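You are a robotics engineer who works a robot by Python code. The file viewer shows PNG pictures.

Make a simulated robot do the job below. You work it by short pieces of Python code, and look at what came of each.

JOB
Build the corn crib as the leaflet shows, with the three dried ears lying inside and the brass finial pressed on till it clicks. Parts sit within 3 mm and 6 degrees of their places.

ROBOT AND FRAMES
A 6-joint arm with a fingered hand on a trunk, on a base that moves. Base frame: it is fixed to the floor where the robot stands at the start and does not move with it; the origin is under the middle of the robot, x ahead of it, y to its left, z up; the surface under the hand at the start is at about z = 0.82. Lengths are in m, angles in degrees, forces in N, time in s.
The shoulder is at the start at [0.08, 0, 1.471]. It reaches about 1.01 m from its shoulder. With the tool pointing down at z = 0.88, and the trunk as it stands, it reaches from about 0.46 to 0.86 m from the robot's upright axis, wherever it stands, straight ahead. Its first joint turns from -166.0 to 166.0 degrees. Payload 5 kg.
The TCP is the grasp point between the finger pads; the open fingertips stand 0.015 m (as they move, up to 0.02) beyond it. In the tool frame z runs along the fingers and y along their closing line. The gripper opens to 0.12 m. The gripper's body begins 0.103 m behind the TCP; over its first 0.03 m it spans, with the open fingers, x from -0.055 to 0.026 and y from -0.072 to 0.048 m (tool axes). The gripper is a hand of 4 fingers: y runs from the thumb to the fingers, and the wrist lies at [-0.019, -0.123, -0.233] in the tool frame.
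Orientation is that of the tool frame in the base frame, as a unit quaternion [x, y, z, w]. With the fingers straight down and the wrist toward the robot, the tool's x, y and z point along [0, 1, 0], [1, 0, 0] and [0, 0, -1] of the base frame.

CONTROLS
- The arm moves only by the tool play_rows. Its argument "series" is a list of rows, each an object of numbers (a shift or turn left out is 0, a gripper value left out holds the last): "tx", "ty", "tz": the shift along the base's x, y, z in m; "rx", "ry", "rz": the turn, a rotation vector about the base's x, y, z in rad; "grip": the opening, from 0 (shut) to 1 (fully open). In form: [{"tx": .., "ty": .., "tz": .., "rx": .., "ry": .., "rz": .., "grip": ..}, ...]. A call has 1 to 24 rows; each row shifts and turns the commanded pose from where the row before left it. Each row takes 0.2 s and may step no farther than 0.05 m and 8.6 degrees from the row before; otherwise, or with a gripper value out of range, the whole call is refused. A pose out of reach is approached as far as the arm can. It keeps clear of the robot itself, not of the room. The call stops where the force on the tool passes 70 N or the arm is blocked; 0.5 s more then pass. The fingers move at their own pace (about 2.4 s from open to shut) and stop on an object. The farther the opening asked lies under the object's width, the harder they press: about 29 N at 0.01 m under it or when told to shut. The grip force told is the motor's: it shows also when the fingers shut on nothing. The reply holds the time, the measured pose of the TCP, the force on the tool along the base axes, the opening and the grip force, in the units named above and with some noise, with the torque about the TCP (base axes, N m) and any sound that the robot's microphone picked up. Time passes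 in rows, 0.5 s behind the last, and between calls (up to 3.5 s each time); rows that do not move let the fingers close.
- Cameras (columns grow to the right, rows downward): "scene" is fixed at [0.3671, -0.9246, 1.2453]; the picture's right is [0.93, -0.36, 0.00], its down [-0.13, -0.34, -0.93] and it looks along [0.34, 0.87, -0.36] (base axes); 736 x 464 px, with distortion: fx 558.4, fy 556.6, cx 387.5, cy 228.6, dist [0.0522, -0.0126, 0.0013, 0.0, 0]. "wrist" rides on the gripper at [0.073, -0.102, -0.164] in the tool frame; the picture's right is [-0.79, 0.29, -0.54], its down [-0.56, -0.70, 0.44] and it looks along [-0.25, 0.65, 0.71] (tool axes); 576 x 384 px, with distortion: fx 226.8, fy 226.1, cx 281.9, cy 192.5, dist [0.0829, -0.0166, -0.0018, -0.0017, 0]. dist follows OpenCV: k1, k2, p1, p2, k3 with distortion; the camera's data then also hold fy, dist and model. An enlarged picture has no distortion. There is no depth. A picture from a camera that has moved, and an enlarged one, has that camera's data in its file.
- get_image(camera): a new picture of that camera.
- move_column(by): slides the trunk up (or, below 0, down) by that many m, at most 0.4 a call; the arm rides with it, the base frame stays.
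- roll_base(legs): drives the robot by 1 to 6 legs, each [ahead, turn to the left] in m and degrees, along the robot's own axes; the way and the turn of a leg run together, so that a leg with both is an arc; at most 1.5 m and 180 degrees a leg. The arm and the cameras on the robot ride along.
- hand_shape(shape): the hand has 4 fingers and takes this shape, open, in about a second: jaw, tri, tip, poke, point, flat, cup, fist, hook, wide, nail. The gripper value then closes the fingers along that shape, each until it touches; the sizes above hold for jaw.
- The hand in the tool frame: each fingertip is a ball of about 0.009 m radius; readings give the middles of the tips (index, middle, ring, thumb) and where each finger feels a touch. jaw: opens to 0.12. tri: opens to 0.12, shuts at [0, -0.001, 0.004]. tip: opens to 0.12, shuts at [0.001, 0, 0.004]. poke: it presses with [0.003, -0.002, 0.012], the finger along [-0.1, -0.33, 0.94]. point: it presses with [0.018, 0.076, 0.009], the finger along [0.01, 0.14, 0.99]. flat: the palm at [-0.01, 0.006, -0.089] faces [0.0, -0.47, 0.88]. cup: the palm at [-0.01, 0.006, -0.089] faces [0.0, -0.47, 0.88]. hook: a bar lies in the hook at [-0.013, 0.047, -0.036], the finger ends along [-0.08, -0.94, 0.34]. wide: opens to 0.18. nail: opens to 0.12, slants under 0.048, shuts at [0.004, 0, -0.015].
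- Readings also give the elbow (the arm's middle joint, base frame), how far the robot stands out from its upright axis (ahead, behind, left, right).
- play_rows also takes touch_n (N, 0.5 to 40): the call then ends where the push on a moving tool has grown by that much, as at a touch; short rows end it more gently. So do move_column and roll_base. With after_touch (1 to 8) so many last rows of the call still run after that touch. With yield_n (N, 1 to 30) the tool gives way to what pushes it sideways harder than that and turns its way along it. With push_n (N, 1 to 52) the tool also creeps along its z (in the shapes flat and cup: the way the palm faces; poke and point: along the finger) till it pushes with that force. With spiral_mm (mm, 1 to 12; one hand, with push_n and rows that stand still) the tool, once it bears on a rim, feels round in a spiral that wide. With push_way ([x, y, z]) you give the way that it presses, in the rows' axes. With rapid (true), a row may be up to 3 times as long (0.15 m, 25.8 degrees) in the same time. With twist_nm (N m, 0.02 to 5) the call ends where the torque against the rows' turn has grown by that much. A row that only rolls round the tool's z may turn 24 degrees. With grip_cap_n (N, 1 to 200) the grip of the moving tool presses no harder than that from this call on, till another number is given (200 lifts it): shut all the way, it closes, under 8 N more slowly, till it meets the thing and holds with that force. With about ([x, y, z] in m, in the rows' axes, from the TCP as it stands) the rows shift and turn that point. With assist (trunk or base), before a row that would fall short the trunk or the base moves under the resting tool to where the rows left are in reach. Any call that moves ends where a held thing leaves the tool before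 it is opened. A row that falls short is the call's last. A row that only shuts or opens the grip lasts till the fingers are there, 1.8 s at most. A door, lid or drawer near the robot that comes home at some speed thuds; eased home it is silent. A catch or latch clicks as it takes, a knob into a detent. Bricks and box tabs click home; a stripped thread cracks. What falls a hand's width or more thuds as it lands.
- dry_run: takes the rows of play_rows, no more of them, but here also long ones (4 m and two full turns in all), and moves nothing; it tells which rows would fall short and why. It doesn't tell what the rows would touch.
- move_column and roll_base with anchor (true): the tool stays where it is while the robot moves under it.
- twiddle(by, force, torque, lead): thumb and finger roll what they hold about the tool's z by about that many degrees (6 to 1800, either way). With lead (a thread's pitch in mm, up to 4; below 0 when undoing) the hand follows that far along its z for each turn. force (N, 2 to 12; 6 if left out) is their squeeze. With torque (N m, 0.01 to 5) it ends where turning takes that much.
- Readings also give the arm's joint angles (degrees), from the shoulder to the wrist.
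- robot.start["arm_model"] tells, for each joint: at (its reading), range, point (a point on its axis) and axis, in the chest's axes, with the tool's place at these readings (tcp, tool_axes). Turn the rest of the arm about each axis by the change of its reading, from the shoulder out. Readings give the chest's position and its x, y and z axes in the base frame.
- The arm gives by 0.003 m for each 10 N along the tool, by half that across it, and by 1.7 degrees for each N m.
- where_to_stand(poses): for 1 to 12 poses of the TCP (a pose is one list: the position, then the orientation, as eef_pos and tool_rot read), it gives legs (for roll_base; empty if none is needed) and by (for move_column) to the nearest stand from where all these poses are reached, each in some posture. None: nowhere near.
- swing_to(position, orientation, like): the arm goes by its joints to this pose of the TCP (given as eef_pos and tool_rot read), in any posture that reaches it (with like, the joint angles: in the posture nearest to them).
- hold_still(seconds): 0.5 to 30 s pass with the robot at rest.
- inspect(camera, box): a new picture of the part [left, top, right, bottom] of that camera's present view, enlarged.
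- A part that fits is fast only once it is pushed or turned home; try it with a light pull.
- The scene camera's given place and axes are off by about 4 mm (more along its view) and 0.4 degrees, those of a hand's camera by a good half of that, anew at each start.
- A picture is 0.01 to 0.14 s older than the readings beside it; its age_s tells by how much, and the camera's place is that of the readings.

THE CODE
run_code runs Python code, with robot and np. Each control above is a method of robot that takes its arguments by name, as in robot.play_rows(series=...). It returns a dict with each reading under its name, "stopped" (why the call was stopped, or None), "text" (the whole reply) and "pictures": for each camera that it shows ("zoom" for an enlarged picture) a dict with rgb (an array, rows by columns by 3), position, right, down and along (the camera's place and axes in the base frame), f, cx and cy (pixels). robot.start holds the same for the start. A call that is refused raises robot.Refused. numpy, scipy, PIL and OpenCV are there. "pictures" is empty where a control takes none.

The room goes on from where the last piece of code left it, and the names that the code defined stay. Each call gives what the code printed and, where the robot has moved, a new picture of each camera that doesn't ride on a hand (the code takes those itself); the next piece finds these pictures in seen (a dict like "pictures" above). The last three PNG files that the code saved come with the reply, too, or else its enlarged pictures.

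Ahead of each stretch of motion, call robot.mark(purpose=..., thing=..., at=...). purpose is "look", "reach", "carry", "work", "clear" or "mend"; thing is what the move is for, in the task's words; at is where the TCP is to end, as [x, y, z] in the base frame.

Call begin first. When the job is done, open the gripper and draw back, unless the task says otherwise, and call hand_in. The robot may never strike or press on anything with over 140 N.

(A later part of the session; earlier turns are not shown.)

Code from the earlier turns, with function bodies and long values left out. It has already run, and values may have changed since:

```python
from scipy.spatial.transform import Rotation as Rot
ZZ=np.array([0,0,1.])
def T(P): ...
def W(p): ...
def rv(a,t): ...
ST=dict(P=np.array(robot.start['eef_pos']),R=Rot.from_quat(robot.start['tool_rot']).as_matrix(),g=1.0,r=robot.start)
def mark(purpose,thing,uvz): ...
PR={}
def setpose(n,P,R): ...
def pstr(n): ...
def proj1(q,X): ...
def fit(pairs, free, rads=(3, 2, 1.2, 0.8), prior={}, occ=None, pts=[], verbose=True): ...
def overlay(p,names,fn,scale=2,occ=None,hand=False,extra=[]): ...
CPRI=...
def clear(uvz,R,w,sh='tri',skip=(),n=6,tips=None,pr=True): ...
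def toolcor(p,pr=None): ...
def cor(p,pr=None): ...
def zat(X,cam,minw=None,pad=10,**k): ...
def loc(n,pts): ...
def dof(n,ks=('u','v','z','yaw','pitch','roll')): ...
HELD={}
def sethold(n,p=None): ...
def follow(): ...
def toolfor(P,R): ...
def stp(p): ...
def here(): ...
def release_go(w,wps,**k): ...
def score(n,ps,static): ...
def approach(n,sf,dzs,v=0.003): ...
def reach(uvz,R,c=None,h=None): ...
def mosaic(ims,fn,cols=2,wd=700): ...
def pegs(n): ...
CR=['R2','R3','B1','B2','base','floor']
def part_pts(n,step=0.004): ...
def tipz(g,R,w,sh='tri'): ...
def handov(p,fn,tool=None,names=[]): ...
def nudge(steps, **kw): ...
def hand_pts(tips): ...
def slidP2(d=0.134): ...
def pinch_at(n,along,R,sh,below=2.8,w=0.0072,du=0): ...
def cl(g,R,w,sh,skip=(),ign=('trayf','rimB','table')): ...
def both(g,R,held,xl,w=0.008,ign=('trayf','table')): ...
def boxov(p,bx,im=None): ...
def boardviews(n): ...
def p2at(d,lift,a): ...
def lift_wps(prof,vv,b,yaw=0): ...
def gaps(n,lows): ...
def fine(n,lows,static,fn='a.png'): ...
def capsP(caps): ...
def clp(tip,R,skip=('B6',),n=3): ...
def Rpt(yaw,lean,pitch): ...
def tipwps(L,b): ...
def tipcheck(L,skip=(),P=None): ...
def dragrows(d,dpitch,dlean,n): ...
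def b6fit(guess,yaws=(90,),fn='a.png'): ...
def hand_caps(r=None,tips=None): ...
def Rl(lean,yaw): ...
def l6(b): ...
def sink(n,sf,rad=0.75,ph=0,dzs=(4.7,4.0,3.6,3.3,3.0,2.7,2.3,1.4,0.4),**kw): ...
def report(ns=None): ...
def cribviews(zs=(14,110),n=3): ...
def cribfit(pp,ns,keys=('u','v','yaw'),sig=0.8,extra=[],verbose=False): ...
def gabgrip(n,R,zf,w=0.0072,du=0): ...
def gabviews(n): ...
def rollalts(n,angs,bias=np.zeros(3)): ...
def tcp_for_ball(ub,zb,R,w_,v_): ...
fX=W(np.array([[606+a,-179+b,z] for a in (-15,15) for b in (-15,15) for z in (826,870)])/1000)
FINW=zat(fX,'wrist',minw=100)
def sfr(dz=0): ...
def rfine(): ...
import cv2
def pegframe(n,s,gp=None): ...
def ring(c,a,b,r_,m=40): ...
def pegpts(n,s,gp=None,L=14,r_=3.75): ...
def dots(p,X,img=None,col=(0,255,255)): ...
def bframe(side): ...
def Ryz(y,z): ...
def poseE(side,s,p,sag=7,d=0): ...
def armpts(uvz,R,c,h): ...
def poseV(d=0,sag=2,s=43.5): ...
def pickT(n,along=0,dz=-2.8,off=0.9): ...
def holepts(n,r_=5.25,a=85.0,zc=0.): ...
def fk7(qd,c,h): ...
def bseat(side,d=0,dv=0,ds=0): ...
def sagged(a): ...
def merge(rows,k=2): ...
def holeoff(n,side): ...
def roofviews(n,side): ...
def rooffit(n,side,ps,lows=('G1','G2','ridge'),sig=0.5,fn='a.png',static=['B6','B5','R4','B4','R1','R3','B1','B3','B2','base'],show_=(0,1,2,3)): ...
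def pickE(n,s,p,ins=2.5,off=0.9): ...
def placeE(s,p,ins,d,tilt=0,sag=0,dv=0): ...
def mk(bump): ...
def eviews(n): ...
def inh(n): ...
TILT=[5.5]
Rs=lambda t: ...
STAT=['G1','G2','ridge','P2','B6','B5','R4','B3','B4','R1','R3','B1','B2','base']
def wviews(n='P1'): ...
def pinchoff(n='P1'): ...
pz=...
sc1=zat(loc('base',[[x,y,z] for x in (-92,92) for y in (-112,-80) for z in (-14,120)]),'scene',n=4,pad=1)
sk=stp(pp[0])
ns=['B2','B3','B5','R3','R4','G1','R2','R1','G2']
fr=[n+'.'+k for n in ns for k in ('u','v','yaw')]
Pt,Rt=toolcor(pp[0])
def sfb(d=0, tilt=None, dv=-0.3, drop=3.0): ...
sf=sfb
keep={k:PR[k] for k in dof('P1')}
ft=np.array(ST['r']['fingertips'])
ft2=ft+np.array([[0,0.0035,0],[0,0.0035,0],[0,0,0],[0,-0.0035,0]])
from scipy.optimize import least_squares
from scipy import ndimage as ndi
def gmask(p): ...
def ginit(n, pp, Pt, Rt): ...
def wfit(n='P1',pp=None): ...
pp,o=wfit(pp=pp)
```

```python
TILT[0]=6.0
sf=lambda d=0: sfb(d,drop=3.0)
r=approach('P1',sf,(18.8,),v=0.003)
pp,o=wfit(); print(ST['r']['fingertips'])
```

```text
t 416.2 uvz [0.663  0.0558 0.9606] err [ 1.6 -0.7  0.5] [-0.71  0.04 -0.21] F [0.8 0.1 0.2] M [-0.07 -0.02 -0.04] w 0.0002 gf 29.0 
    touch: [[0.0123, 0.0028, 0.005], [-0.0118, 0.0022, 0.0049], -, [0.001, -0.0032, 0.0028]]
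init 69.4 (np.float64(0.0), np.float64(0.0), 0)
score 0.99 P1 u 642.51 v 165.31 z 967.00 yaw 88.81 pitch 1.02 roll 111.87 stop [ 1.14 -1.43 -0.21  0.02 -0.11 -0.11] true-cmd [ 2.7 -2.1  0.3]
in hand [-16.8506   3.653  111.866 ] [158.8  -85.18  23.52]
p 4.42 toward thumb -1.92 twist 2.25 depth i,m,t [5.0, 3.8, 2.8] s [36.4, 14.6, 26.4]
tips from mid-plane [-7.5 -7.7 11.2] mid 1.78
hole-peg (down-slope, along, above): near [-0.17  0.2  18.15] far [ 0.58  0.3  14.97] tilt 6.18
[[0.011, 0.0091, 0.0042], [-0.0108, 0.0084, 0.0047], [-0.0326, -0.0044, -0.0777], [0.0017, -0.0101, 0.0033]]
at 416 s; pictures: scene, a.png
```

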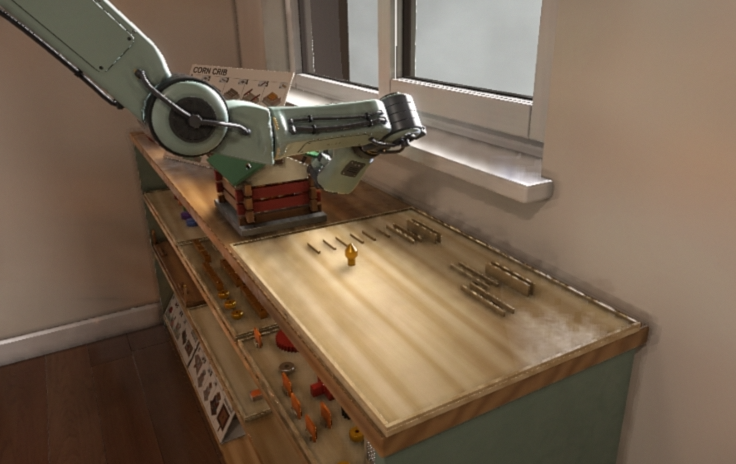

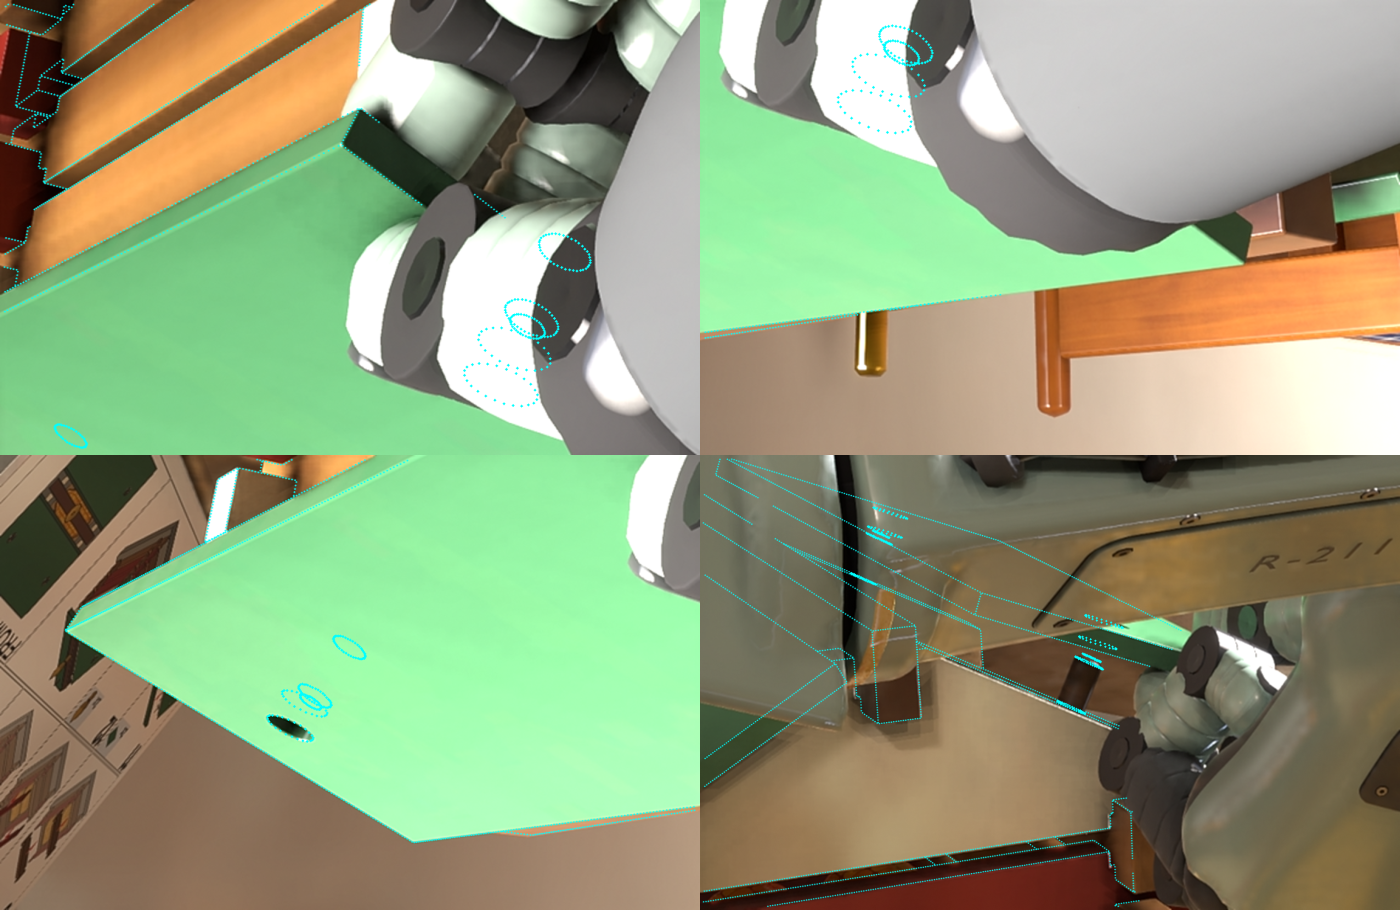

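```python
sf=lambda d=0: sfb(d,drop=2.0,dv=0.0,tilt=5.5)
r=approach('P1',sf,(15,12,8.3),v=0.002)
pp,o=wfit(); print(ST['r']['fingertips'])
mosaic([p['rgb'] for p in pp[:3]],'b.png')
```

```text
t 417.7 uvz [0.6592 0.0543 0.9518] err [ 2.4 -2.1  0.9] [-0.58  0.06 -0.23] F [0.7 0.4 2.4] M [ 0.05  0.04 -0.06] w 0.0006 gf 28.9 
    touch: [[0.0116, 0.0048, 0.0045], [-0.0136, 0.0007, 0.0043], -, [-0.0005, -0.0032, 0.0031]]
init 41.0 (np.float64(2.0), np.float64(-1.5), 6)
score 0.69 P1 u 638.31 v 162.92 z 966.54 yaw 89.61 pitch -1.47 roll 119.03 stop [ 0.89 -0.85 -0.12 -0.02 -0.08 -0.17] true-cmd [ 3.3 -3.   0.8]
in hand [-19.4605  -2.5026 110.8422] [179.12 -86.91   9.61]
p 3.05 toward thumb -0.52 twist 8.72 depth i,m,t [5.0, 4.2, 3.7] s [38.3, 14.3, 25.5]
tips from mid-plane [-7.5 -8.6 10.6] mid 1.29
hole-peg (down-slope, along, above): near [-0.84 -2.27 13.09] far [-5.64 -2.22 15.33] tilt -0.98
[[0.0116, 0.0098, 0.0039], [-0.0123, 0.0072, 0.0044], [-0.0326, -0.0044, -0.0777], [0.0017, -0.0101, 0.0033]]
at 418 s; pictures: scene, a.png, b.png
```

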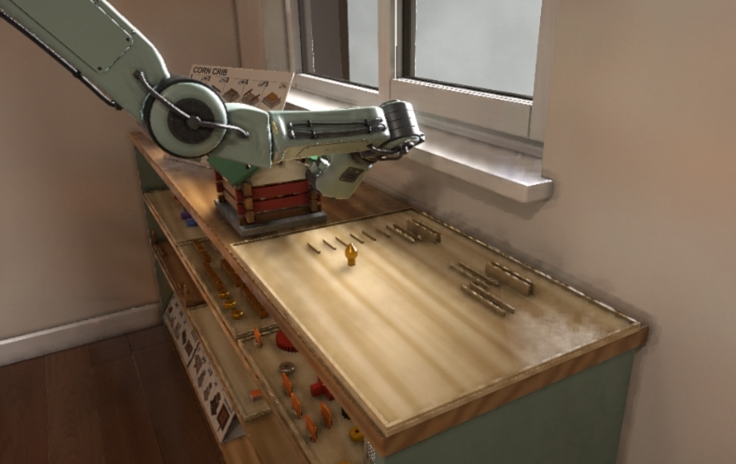

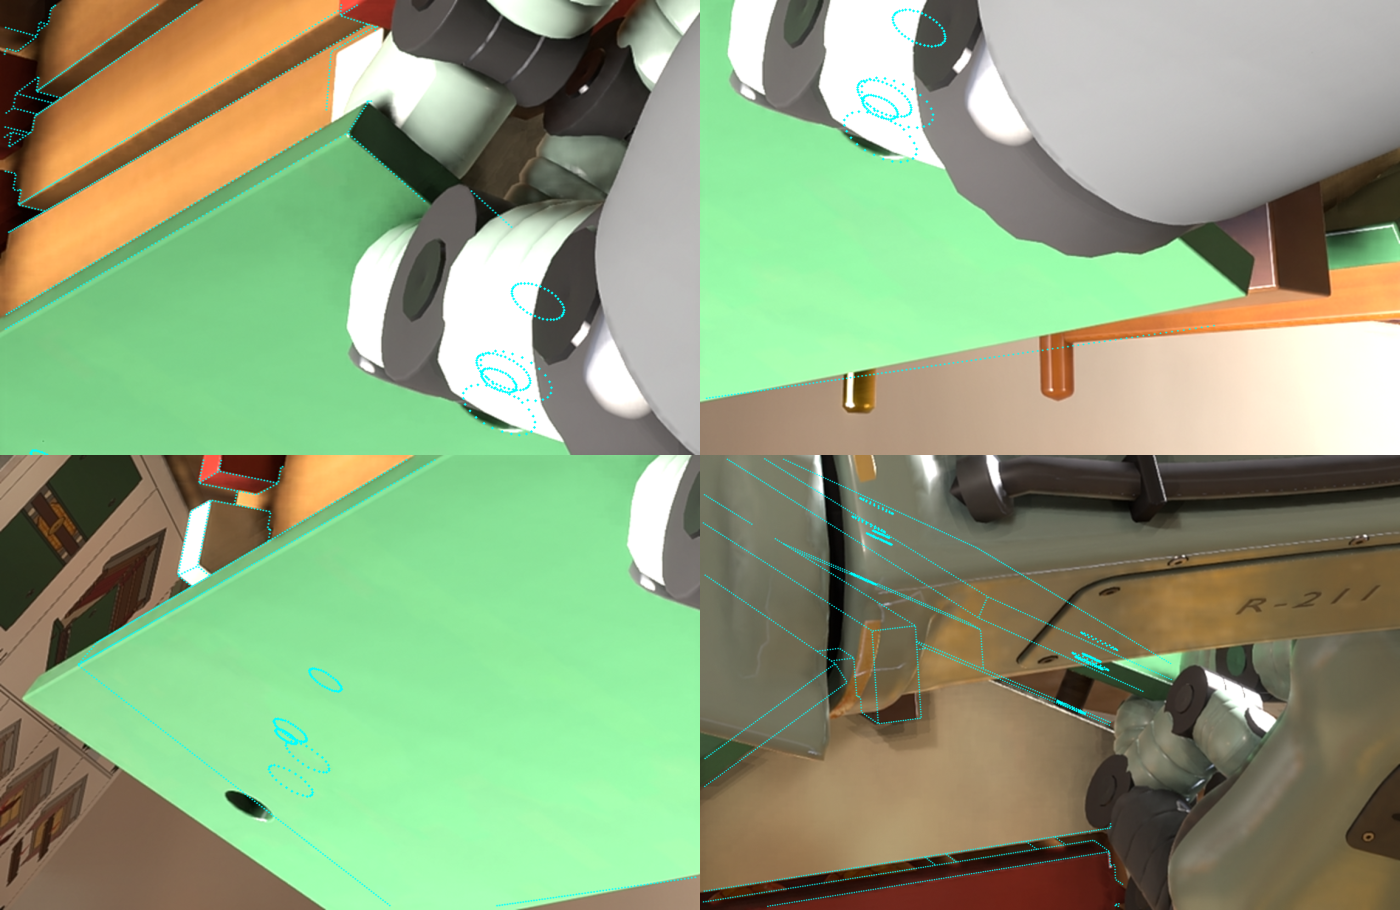

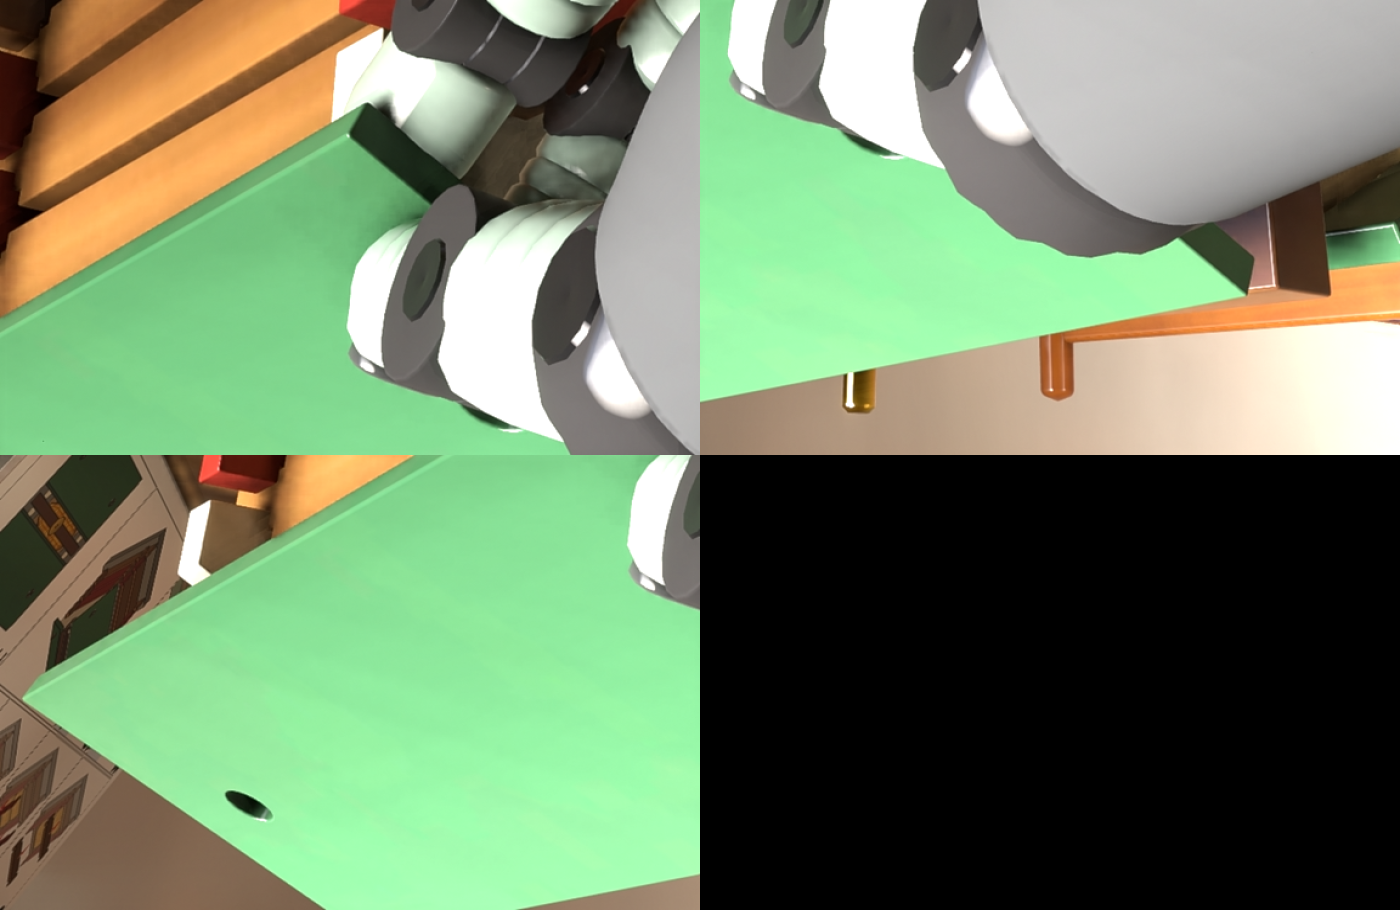

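```python
HELDG=dict(HELD)
c_=np.array([0,0,0.004]); S_=rv([1,0,0],np.radians(5)); HELD.update(P=c_+S_@(HELD['P']-c_),R=S_@HELD['R'])
Pt,Rt=toolcor(pp[0]); setpose('P1',Pt+Rt@HELD['P'],Rt@HELD['R'])
pp,o=wfit()
```

```text
init 55.6 (np.float64(-2.5), np.float64(2.0), -2)
score 0.98 P1 u 642.42 v 163.57 z 968.91 yaw 87.09 pitch -3.53 roll 116.44 stop [ 0.91 -0.88 -0.11 -0.02 -0.07 -0.17] true-cmd [ 3.3 -3.   0.8]
in hand [-16.4061  -6.0933 111.4748] [-148.    -84.78  -26.06]
p 4.68 toward thumb 2.29 twist 6.03 depth i,m,t [4.5, 3.2, 3.9] s [37.7, 13.7, 25.9]
tips from mid-plane [-7.8 -7.6 11. ] mid 1.67
hole-peg (down-slope, along, above): near [-0.19 -1.37 12.66] far [-1.28 -1.6  23.79] tilt 1.66
at 418 s; pictures: a.png
```

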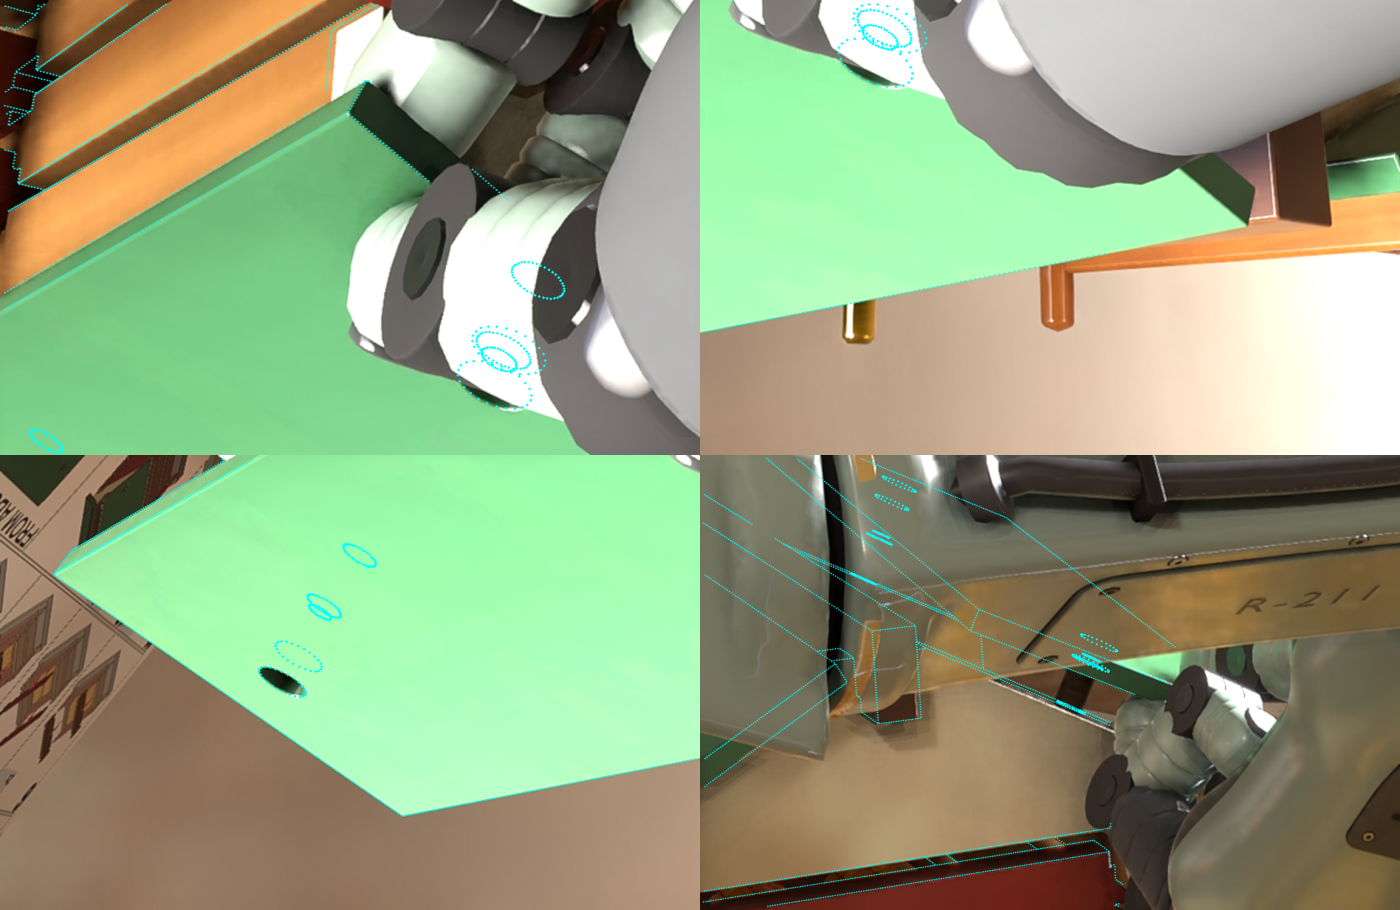

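```python
c_,e_,n_,dn_,_=bframe(1); tn,td,te=T(n_),T(dn_),T(e_)
def nb(steps,**k): return nudge([tuple(td*s[0]+te*s[1]+tn*s[2]) for s in steps],**k)
r=nb([(0,0.5,3.0),(0,1.5,2.7),(0,0.2,0),(0,0,-1.5),(0,0,-1.7),(0,0,-2.0)])
HELD.update(HELDG); c_=np.array([0,0,0.004])
Hk=dict(HELD); follow()
pp,o=wfit(); print(ST['r']['fingertips'])
```

```text
t 419.4 uvz [0.6574 0.0576 0.9509] err [ 0.3 -1.1 -0.5] [-0.75 -0.09 -0.21] F [-0.2 -0.2 -1.1] M [-0.05 -0.01 -0.01] w 0.0007 gf 28.9 
    touch: [[0.0111, 0.0029, 0.004], [-0.0124, 0.0022, 0.0047], -, [-0.0005, -0.0029, 0.003]]
init 57.8 (np.float64(-1.0), np.float64(1.5), -6)
score 0.98 P1 u 638.79 v 166.70 z 960.64 yaw 88.39 pitch -0.21 roll 112.95 stop [ 2.34 -1.4   0.11  0.1  -0.07 -0.09] true-cmd [ 2.6 -2.5 -0.3]
in hand [-16.8396   1.8574 111.6154] [168.93 -85.25  13.8 ]
p 4.62 toward thumb -1.13 twist 2.68 depth i,m,t [5.8, 4.1, 2.8] s [36.6, 12.0, 25.1]
tips from mid-plane [-7.3 -7.8 10.5] mid 1.49
hole-peg (down-slope, along, above): near [-0.19  1.47  8.86] far [-0.05  1.6   9.5 ] tilt 5.1
[[0.0109, 0.0088, 0.0047], [-0.0138, 0.0081, 0.005], [-0.0326, -0.0044, -0.0777], [0.0, -0.0096, 0.0029]]
at 419 s; pictures: scene, a.png
```

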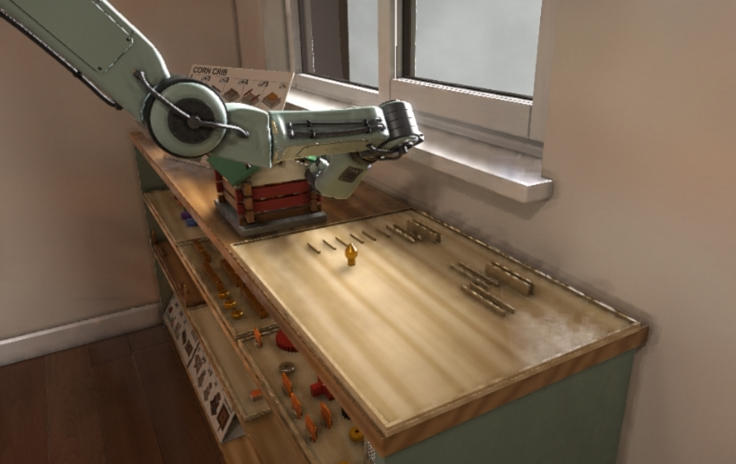

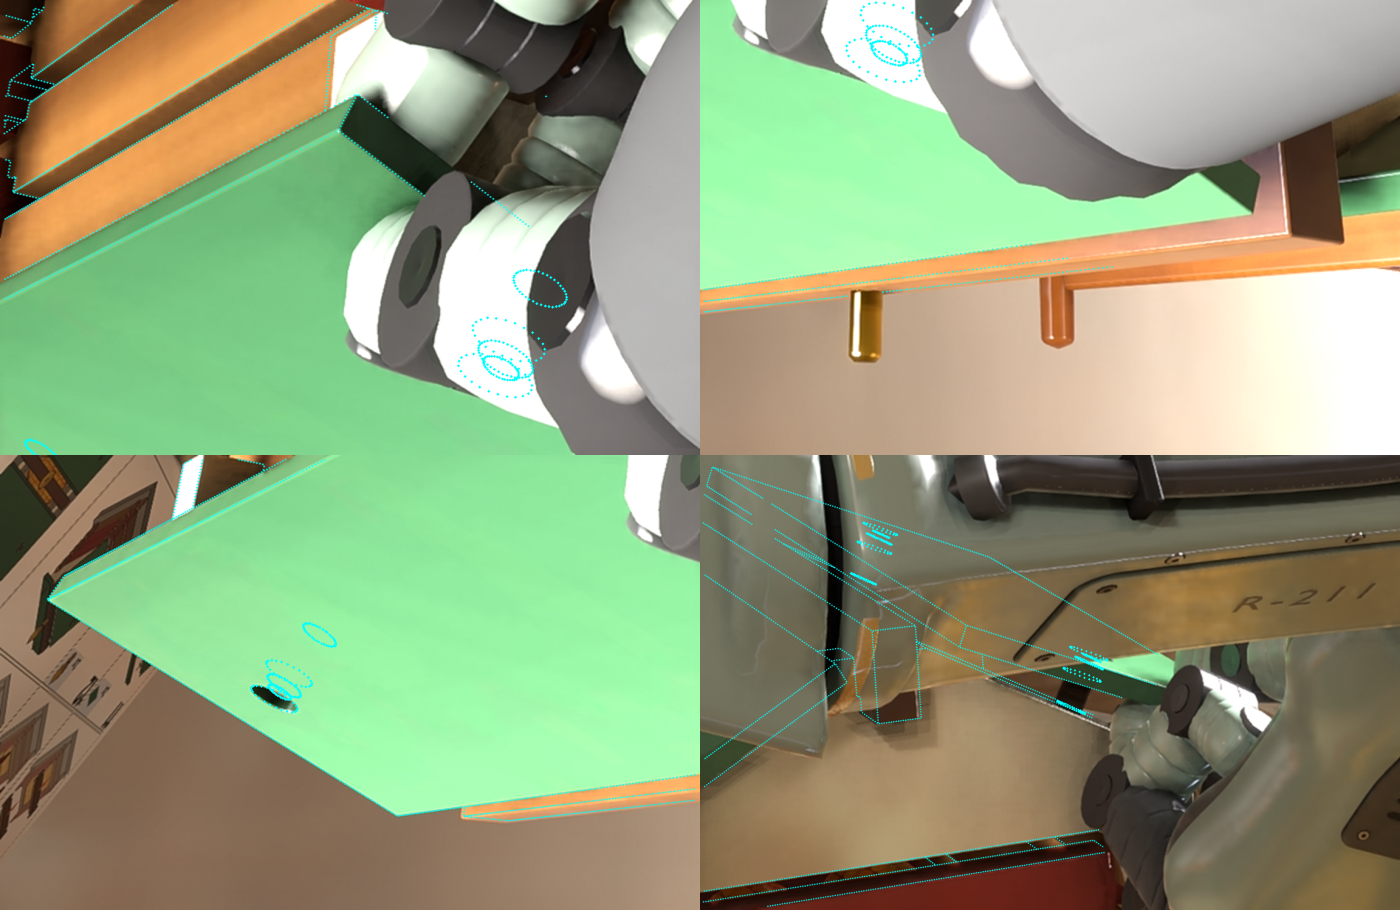

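```python
sf=lambda d=0: sfb(d,drop=2.0,dv=0.6,tilt=5.0)
ft=np.array(ST['r']['fingertips']); ft2=ft+np.array([[0,0.0035,0],[0,0.0035,0],[0,0,0],[0,-0.0035,0]])
for d in (9,7.5,6):
    g,R=toolfor(*sf(d)); print(d,clear(g,R,0,skip=('P1',),pr=False,n=2,tips=ft),clear(g,R,0,skip=('P1',),pr=False,n=2,tips=ft2))
r=approach('P1',sf,(7.0,),v=0.002)
pp,o=wfit(); mosaic([p['rgb'] for p in pp[:3]],'b.png')
```

```text
9 [(3.8, 'B5', 'm2'), (5.2, 'G1', 'in')] [(2.6, 'B5', 'm2'), (3.1, 'G1', 'in')]
7.5 [(3.2, 'B5', 'm2'), (4.5, 'G1', 'in')] [(1.9, 'B5', 'm3'), (1.9, 'G1', 'in')]
6 [(2.7, 'B5', 'm2'), (3.5, 'G1', 'in')] [(1.0, 'G1', 'in'), (1.2, 'B5', 'm3')]
t 420.1 uvz [0.6574 0.0565 0.9489] err [ 0.9 -1.3 -1. ] [-0.47 -0.02 -0.24] F [-0.8  0.6 -0.1] M [-0.07  0.02  0.01] w 0.001 gf 29.1 
    touch: [[0.0107, 0.0026, 0.0044], [-0.0124, 0.0018, 0.0054], -, [0.0009, -0.0031, 0.0033]]
init 59.5 (np.float64(0.0), np.float64(0.0), 0)
score 0.98 P1 u 637.62 v 166.31 z 958.91 yaw 88.63 pitch 0.08 roll 112.78 stop [ 2.   -0.86  1.09  0.08 -0.06 -0.14] true-cmd [ 2.9 -2.2  0.1]
in hand [-16.7503   1.566  111.9333] [173.01 -85.12   9.33]
p 4.81 toward thumb -0.79 twist 2.3 depth i,m,t [5.6, 3.8, 2.6] s [36.9, 12.2, 25.4]
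tips from mid-plane [-7.2 -7.5 10.7] mid 1.68
hole-peg (down-slope, along, above): near [-0.29  1.06  7.34] far [-0.37  1.19  6.88] tilt 5.27
at 420 s; pictures: scene, a.png, b.png
```

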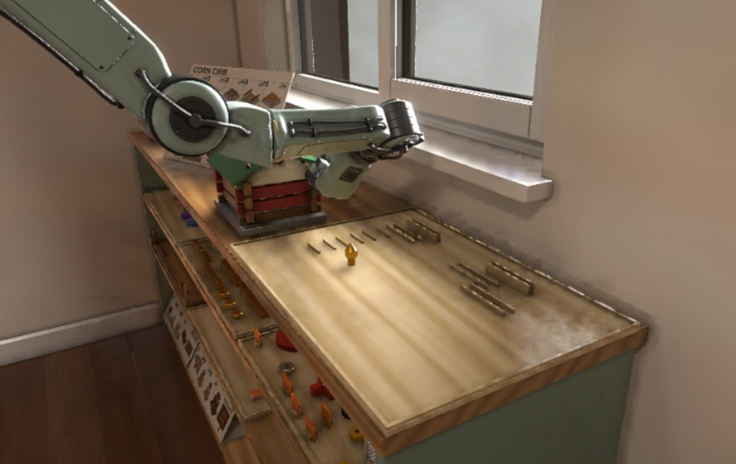

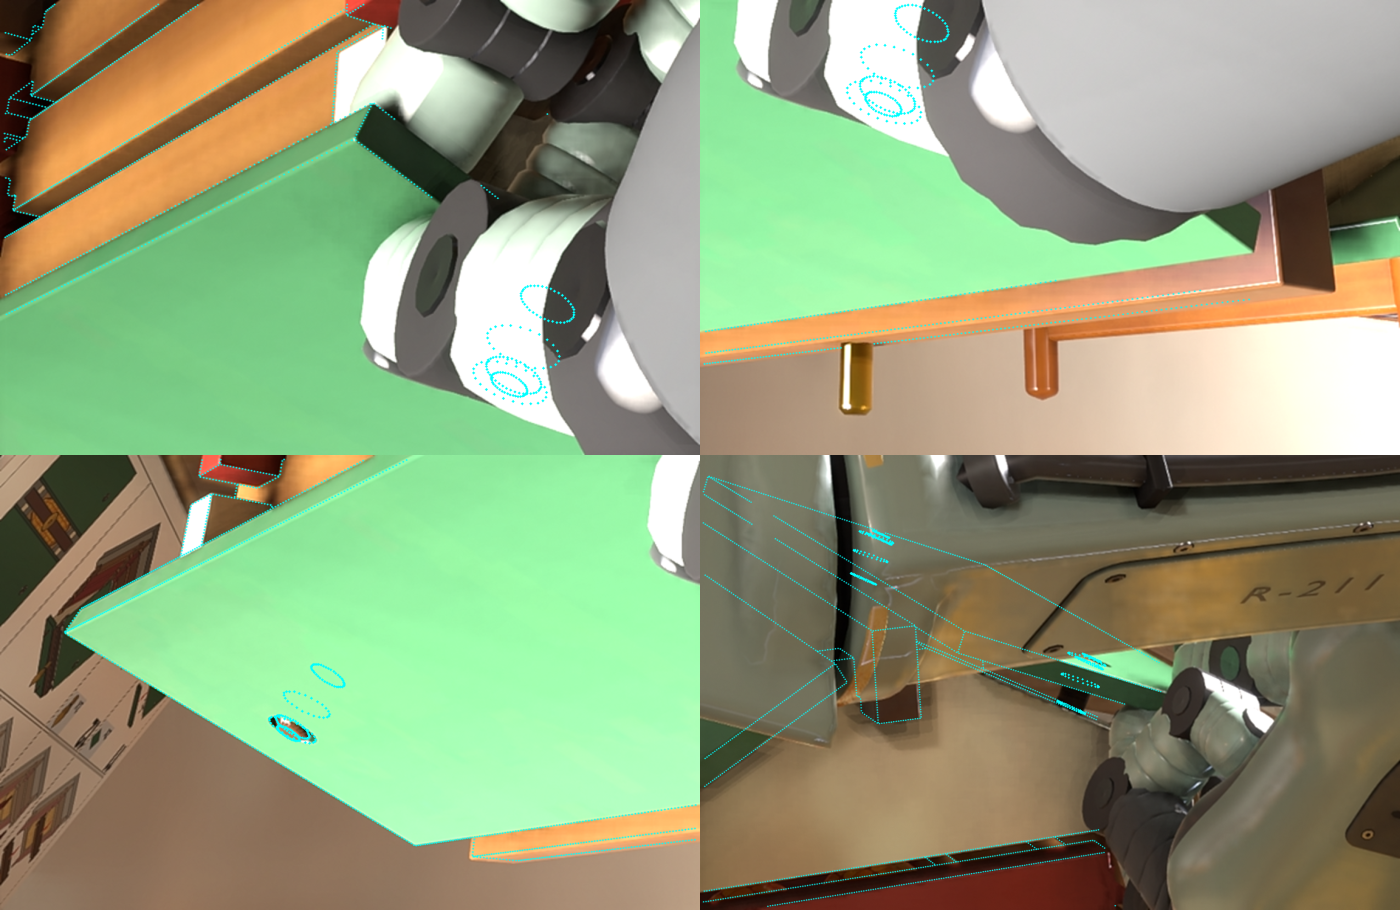

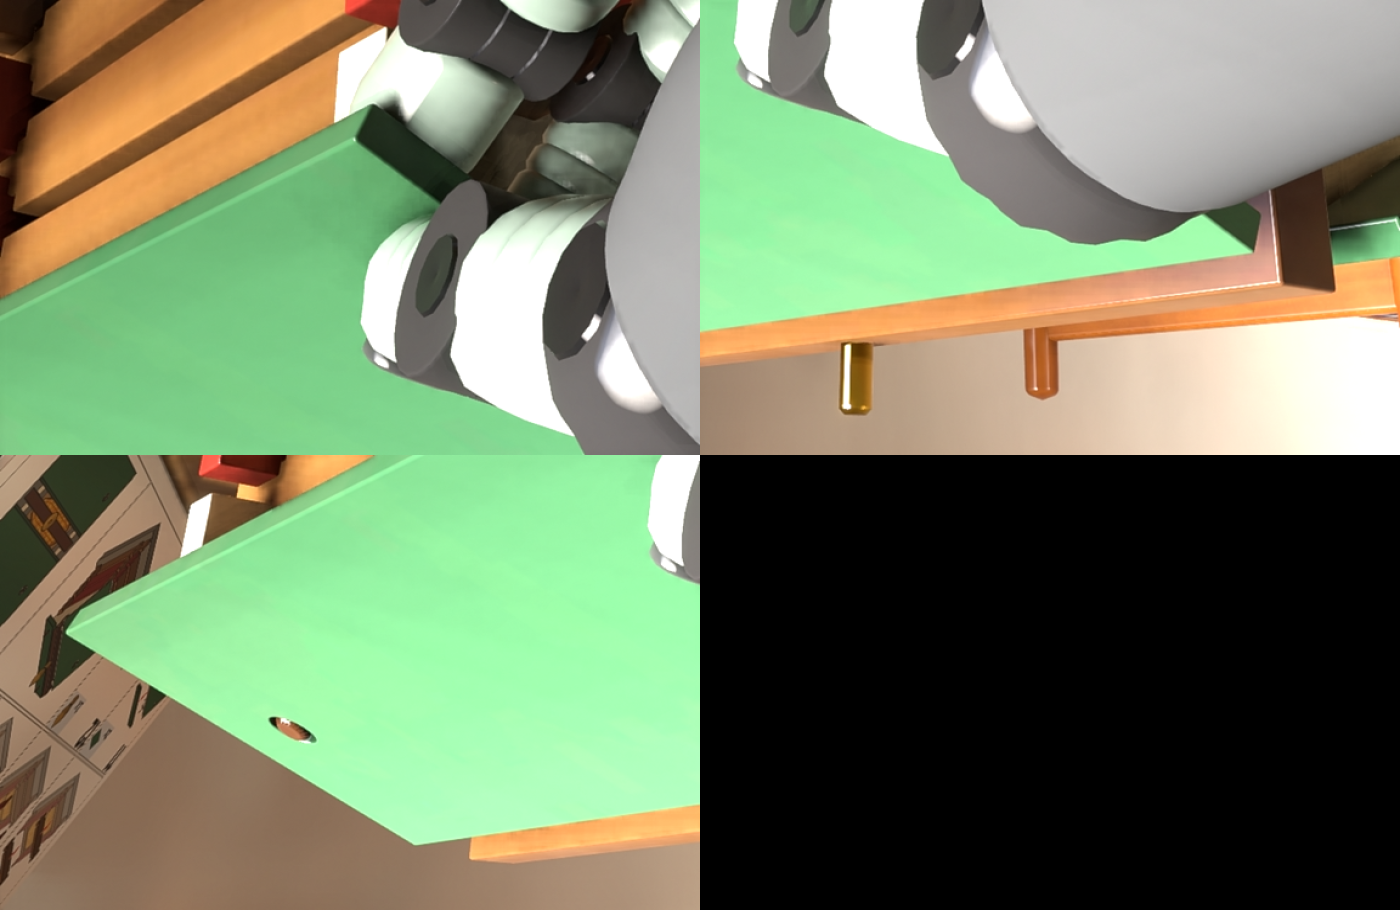

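```python
h0=here()
mark('clear','back roof board',h0-te*0.04)
wps=[(h0-te*0.005-tn*0.0003,ST['R'],0.012,0.003),(h0-te*0.014,ST['R'],0.018,0.006),(h0-te*0.04+tn*0.008,ST['R'],0.028,0.02)]
r=release_go(0.009,wps)
setpose('P1',*bseat(1,0,0,0.8)); CR.append('P1')
pp=wviews('P1')+[zat(loc('G1',[[x,y,z] for x in (-100,0) for y in (-25,25) for z in (10,70)]),'scene',pad=1,n=4,minw=90)]; sk=stp(pp[0])
fit([(p,CR) for p in pp[:5]],sk+dof('P1'),rads=(3,2,1.2,0.8),prior={**{k:CPRI[k] for k in sk},**{k:(PR[k],1.5) for k in dof('P1')}}); holeoff('P1',1)
mosaic([overlay(p,CR,None) for p in pp],'a.png')
```

```text
t 422.5 uvz [0.6597 0.0166 0.9547] err [ 0.4 -1.1 -2.2] [-0.5  -0.01 -0.39] F [ 0.1 -0.3  0.3] M [-0.02  0.    0.02] w 0.0276 gf 0.0 
fit n=2191 med|res| 0.13 mm P1.u=634.32(0.22) P1.v=167.00(0.56) P1.z=951.13(0.16) P1.yaw=88.40(0.05) P1.pitch=0.00(0.05) P1.roll=117.97(0.12)
hole-peg (down-slope, along, above): near [ 0.19  1.66 -1.36] far [ 0.61  1.79 -1.29] tilt 0.07
at 423 s; pictures: scene, a.png
```

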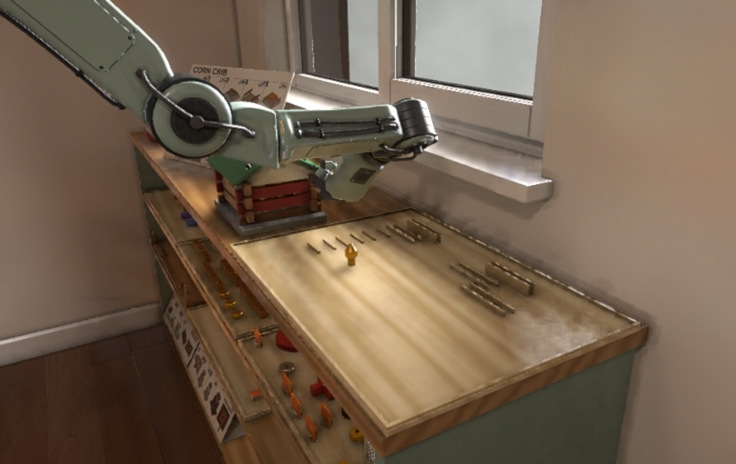

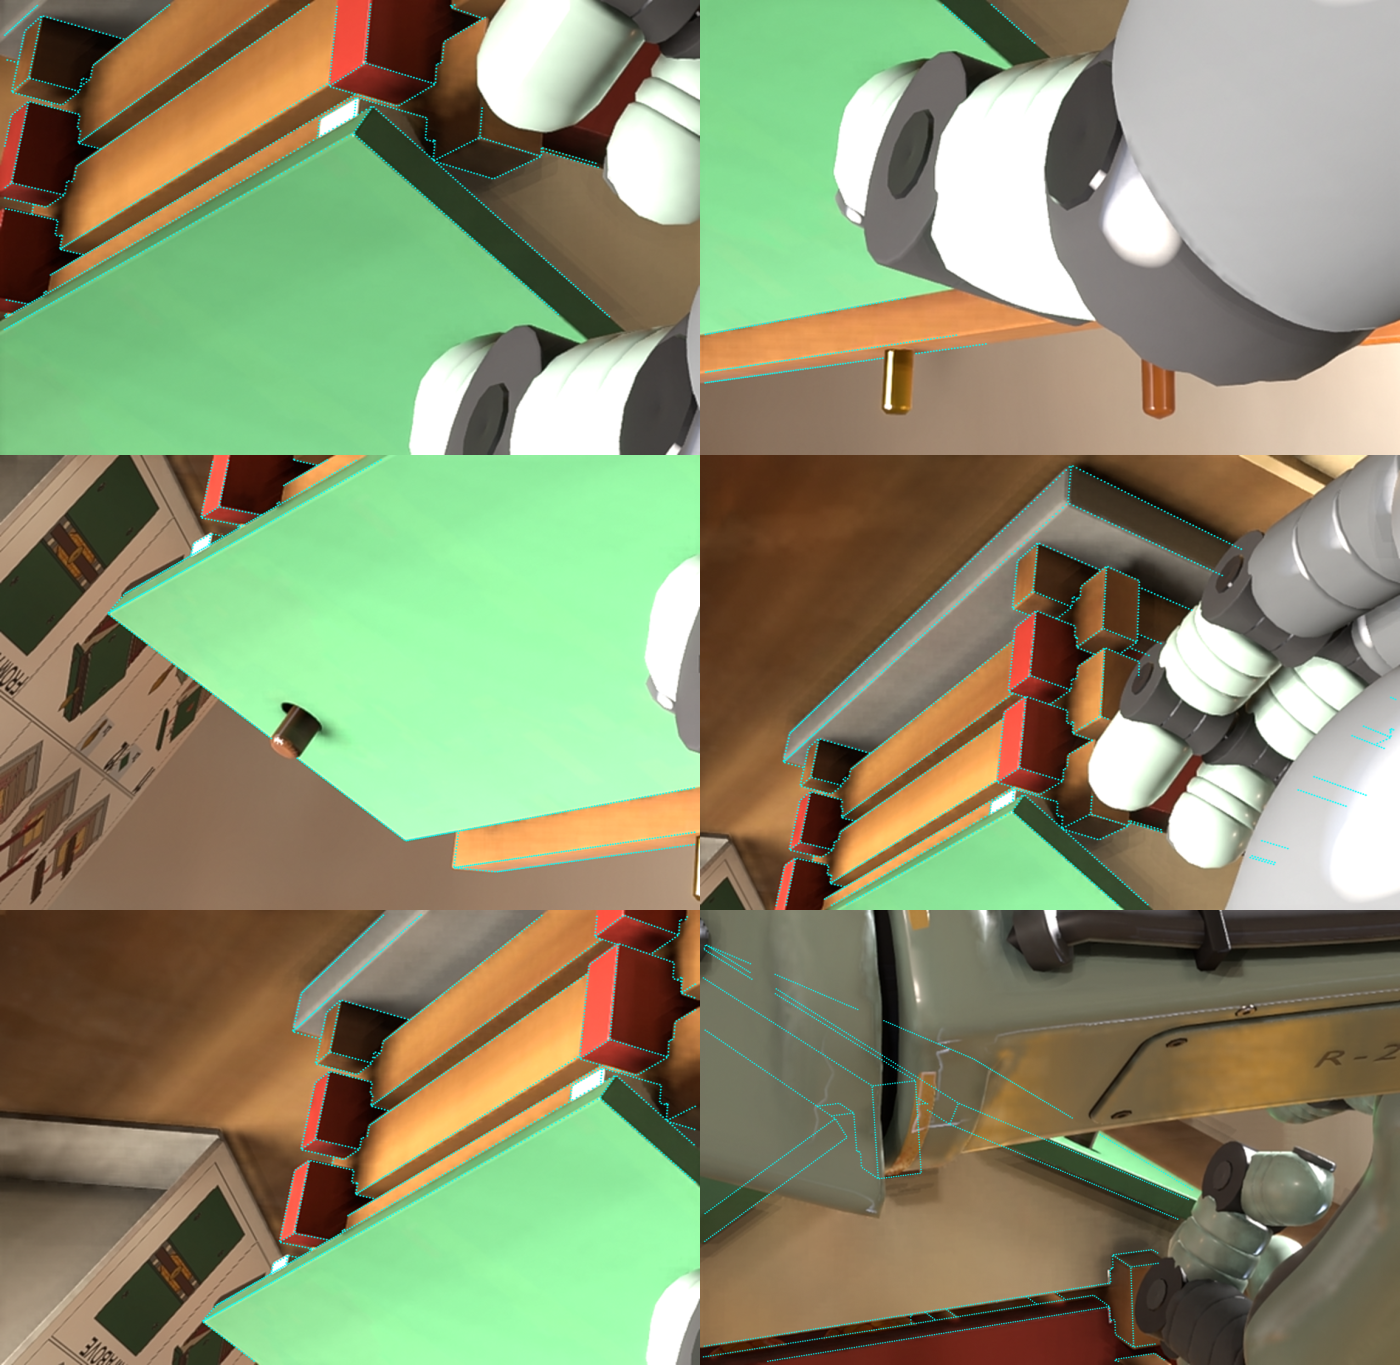

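```python
setpose('P1',*bseat(1,0,0.2,0.8))
FINS=zat(fX,'scene',minw=60,n=8,pad=2)
FP=np.array([[0,7],[13.5,7],[14.2,7.3],[20,11.5],[29,11.5],[40,2.2]])
def finpts(c,ax,prof=None,m=28):
    prof=FP if prof is None else prof; a=np.cross(ax,[1,0,0]); a/=np.linalg.norm(a); b=np.cross(ax,a); return np.vstack([ring(c+ax*z/1000,a,b,r_,m) for z,r_ in prof])
fc=W(np.array([606.06,-179.18,827.8])/1000)
mosaic([dots(FINS,finpts(fc,ZZ)),dots(FINW,finpts(fc,ZZ)),FINS['rgb'],FINW['rgb']],'a.png')
```

```text
at 423 s; pictures: a.png
```

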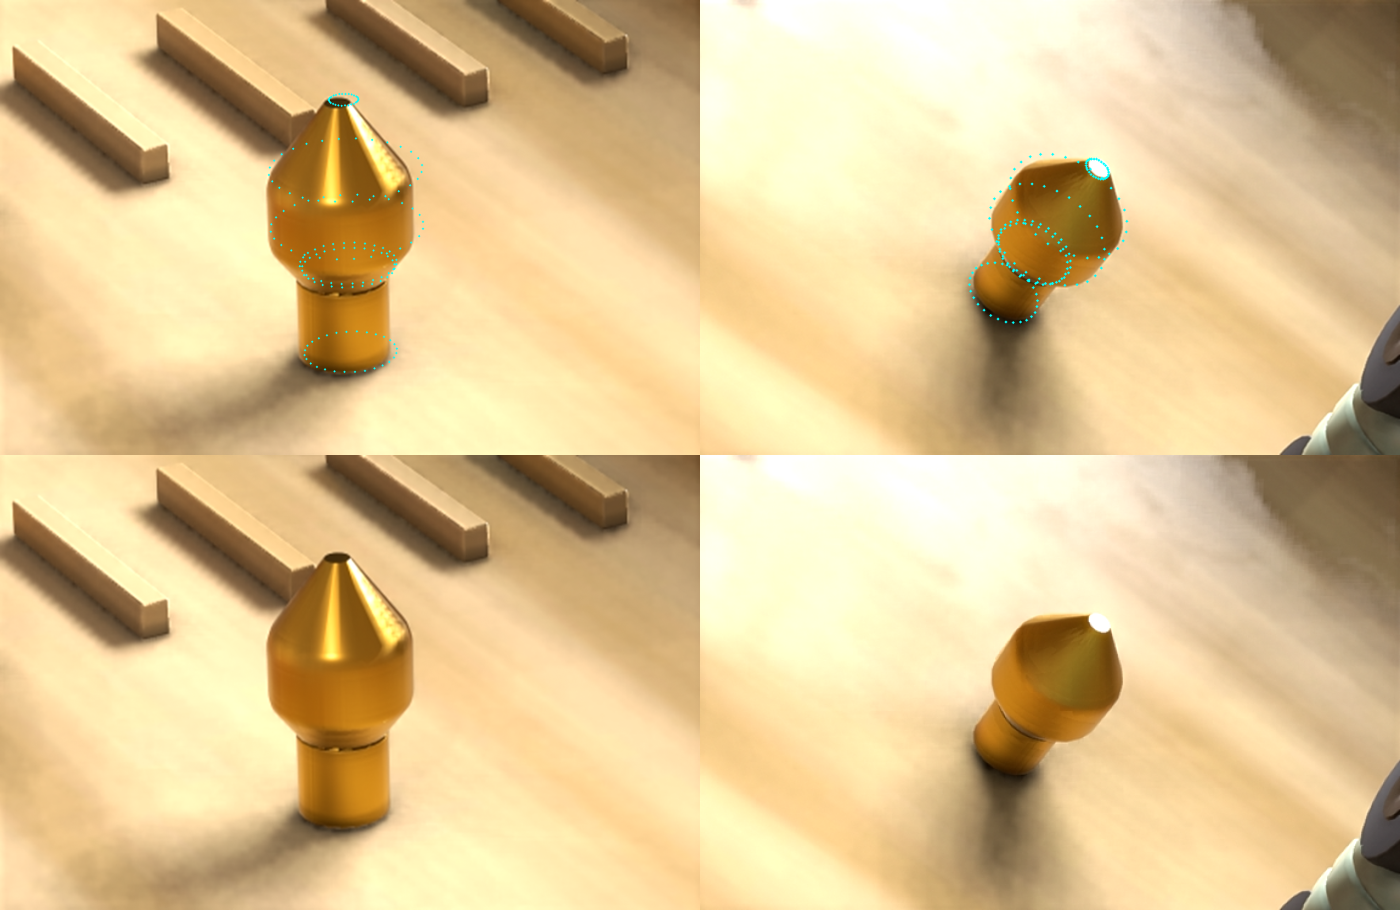

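```python
from scipy.spatial import cKDTree
FP=np.array([[0,6.6],[0.5,7],[12,7],[13.8,6.6],[19,11],[26.5,11],[40,2.0]])
PINP=np.array([[0,3.0],[10,3.0],[11,2.2]])
def basis(ax):
    a=np.cross(ax,[1,0,0]); a/=np.linalg.norm(a); return a,np.cross(ax,a)
def sil(q,c,ax,prof,shape_,step=5):
    a,b=basis(ax); zs=np.unique(np.r_[np.arange(prof[0,0],prof[-1,0],0.4),prof[:,0]]); rs=np.interp(zs,prof[:,0],prof[:,1]); t=np.linspace(0,2*np.pi,120,endpoint=False)
    Lc=np.array([[z,x] for z in zs for x in t]); Rr=np.repeat(rs,len(t)); X=c+(np.outer(Lc[:,0],ax)+np.outer(Rr*np.cos(Lc[:,1]),a)+np.outer(Rr*np.sin(Lc[:,1]),b))/1000
    uv=proj1(q,X); lo=uv.min(0)-8; K=3; m=np.zeros((np.ceil((uv.max(0)+8-lo)*K).astype(int))[::-1],np.uint8); u3=((uv-lo)*K).reshape(len(zs),len(t),2)
    for i in range(len(zs)-1): cv2.fillConvexPoly(m,cv2.convexHull(np.round(np.vstack(u3[i:i+2])).astype(np.int32)),1)
    ct=max(cv2.findContours(m,cv2.RETR_EXTERNAL,cv2.CHAIN_APPROX_NONE)[0],key=len)[:,0].astype(float); sm=ndi.gaussian_filter1d(ct,6,axis=0,mode='wrap'); tg=np.roll(sm,-3,0)-np.roll(sm,3,0); nr=np.c_[-tg[:,1],tg[:,0]]; nr/=np.linalg.norm(nr,axis=1)[:,None]
    if ((ct-ct.mean(0))*nr).sum()<0: nr=-nr
    ct,nr=ct[::step*K]/K+lo,nr[::step*K]; I=cKDTree(uv).query(ct+nr*0.5)[1]; ok=(ct>4).all(1)&(ct<np.array(shape_[1::-1])-5).all(1)
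    return Lc[I][ok],nr[ok]
def rpts(c,ax,prof,Lc):
    a,b=basis(ax); r_=np.interp(Lc[:,0],prof[:,0],prof[:,1]); return c+(np.outer(Lc[:,0],ax)+np.outer(r_*np.cos(Lc[:,1]),a)+np.outer(r_*np.sin(Lc[:,1]),b))/1000
def brass(p):
    a=ndi.gaussian_filter(p['rgb'].astype(float),(1,1,0)); return (a[...,0]*0.5+a[...,1]*0.5-a[...,2])/(a.sum(2)/3+25)
def revfit(pp,c,ax,prof,sig=(1.5,1.5,1.5,3,3),rads=(2,1.2,0.7),zr=(-1,99),thr=0.02,masks=None,fmap=None):
    c0,ax0=c.copy(),ax.copy(); x=np.zeros(5); sig=np.array(sig,float); B=[(fmap or brass)(p) for p in pp]; used=None
    def pose(x): return c0+W(x[:3])/1000,Rot.from_rotvec(W([x[3],x[4],0])*np.pi/180).as_matrix()@ax0
    for rad in list(rads)+[rads[-1]]:
        c,ax=pose(x); M=[]
        for k,(p,b) in enumerate(zip(pp,B)):
            q=cor(p); Lc,nr=sil(q,c,ax,prof,b.shape); s=(Lc[:,0]>zr[0])&(Lc[:,0]<zr[1]); Lc,nr=Lc[s],nr[s]; X=rpts(c,ax,prof,Lc); uv=proj1(q,X); ppm=q['f']/((c-q['position'])@q['along'])/1000
            t=np.arange(-rad*ppm,rad*ppm+0.01,0.5); f=lambda d: ndi.map_coordinates(b,(uv[:,None]+nr[:,None]*(t[None,:,None]+d)).transpose(2,0,1)[::-1],order=1,mode='nearest'); g=(f(-1.5)-f(1.5))/3*ppm/5
            j=g.argmax(1); ok=(g.max(1)>thr)&(j>0)&(j<len(t)-1)
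            if masks and masks[k] is not None: ok&=masks[k](uv,Lc)
            M.append((q,Lc[ok],nr[ok],(uv+nr*t[j][:,None])[ok],ppm))
        def res(x):
            c,ax=pose(x); return np.r_[np.concatenate([((proj1(q,rpts(c,ax,prof,L_))-u_)*n_).sum(1)/ppm/0.35 for q,L_,n_,u_,ppm in M]),x/sig]
        s=least_squares(res,x,loss='cauchy',f_scale=1.0); x=s.x
    c,ax=pose(x); print('n',[len(m[1]) for m in M],'med',round(np.median(abs(s.fun[:-5]))*0.35,2),'c',np.round(T(c)*1000,2),'tilt u,v',np.round(np.degrees(T(ax)[:2]),2)); return c,ax,M
def silov(p,items,M=None,img=None):
    im=img
    for c,ax,prof in items:
        Lc,_=sil(cor(p),c,ax,prof,p['rgb'].shape,3); im=dots(p,rpts(c,ax,prof,Lc),im)
    return im
fc,fax,M=revfit([FINS,FINW],fc,ZZ.copy(),FP,sig=(2,2,1,0.05,0.05))
mosaic([silov(p,[(fc,fax,FP)]) for p in (FINS,FINW)],'a.png')
```

```text
n [119, 32] med 0.19 c [ 604.84 -179.74  828.15] tilt u,v [ 0.01 -0.01]
at 423 s; pictures: a.png
```

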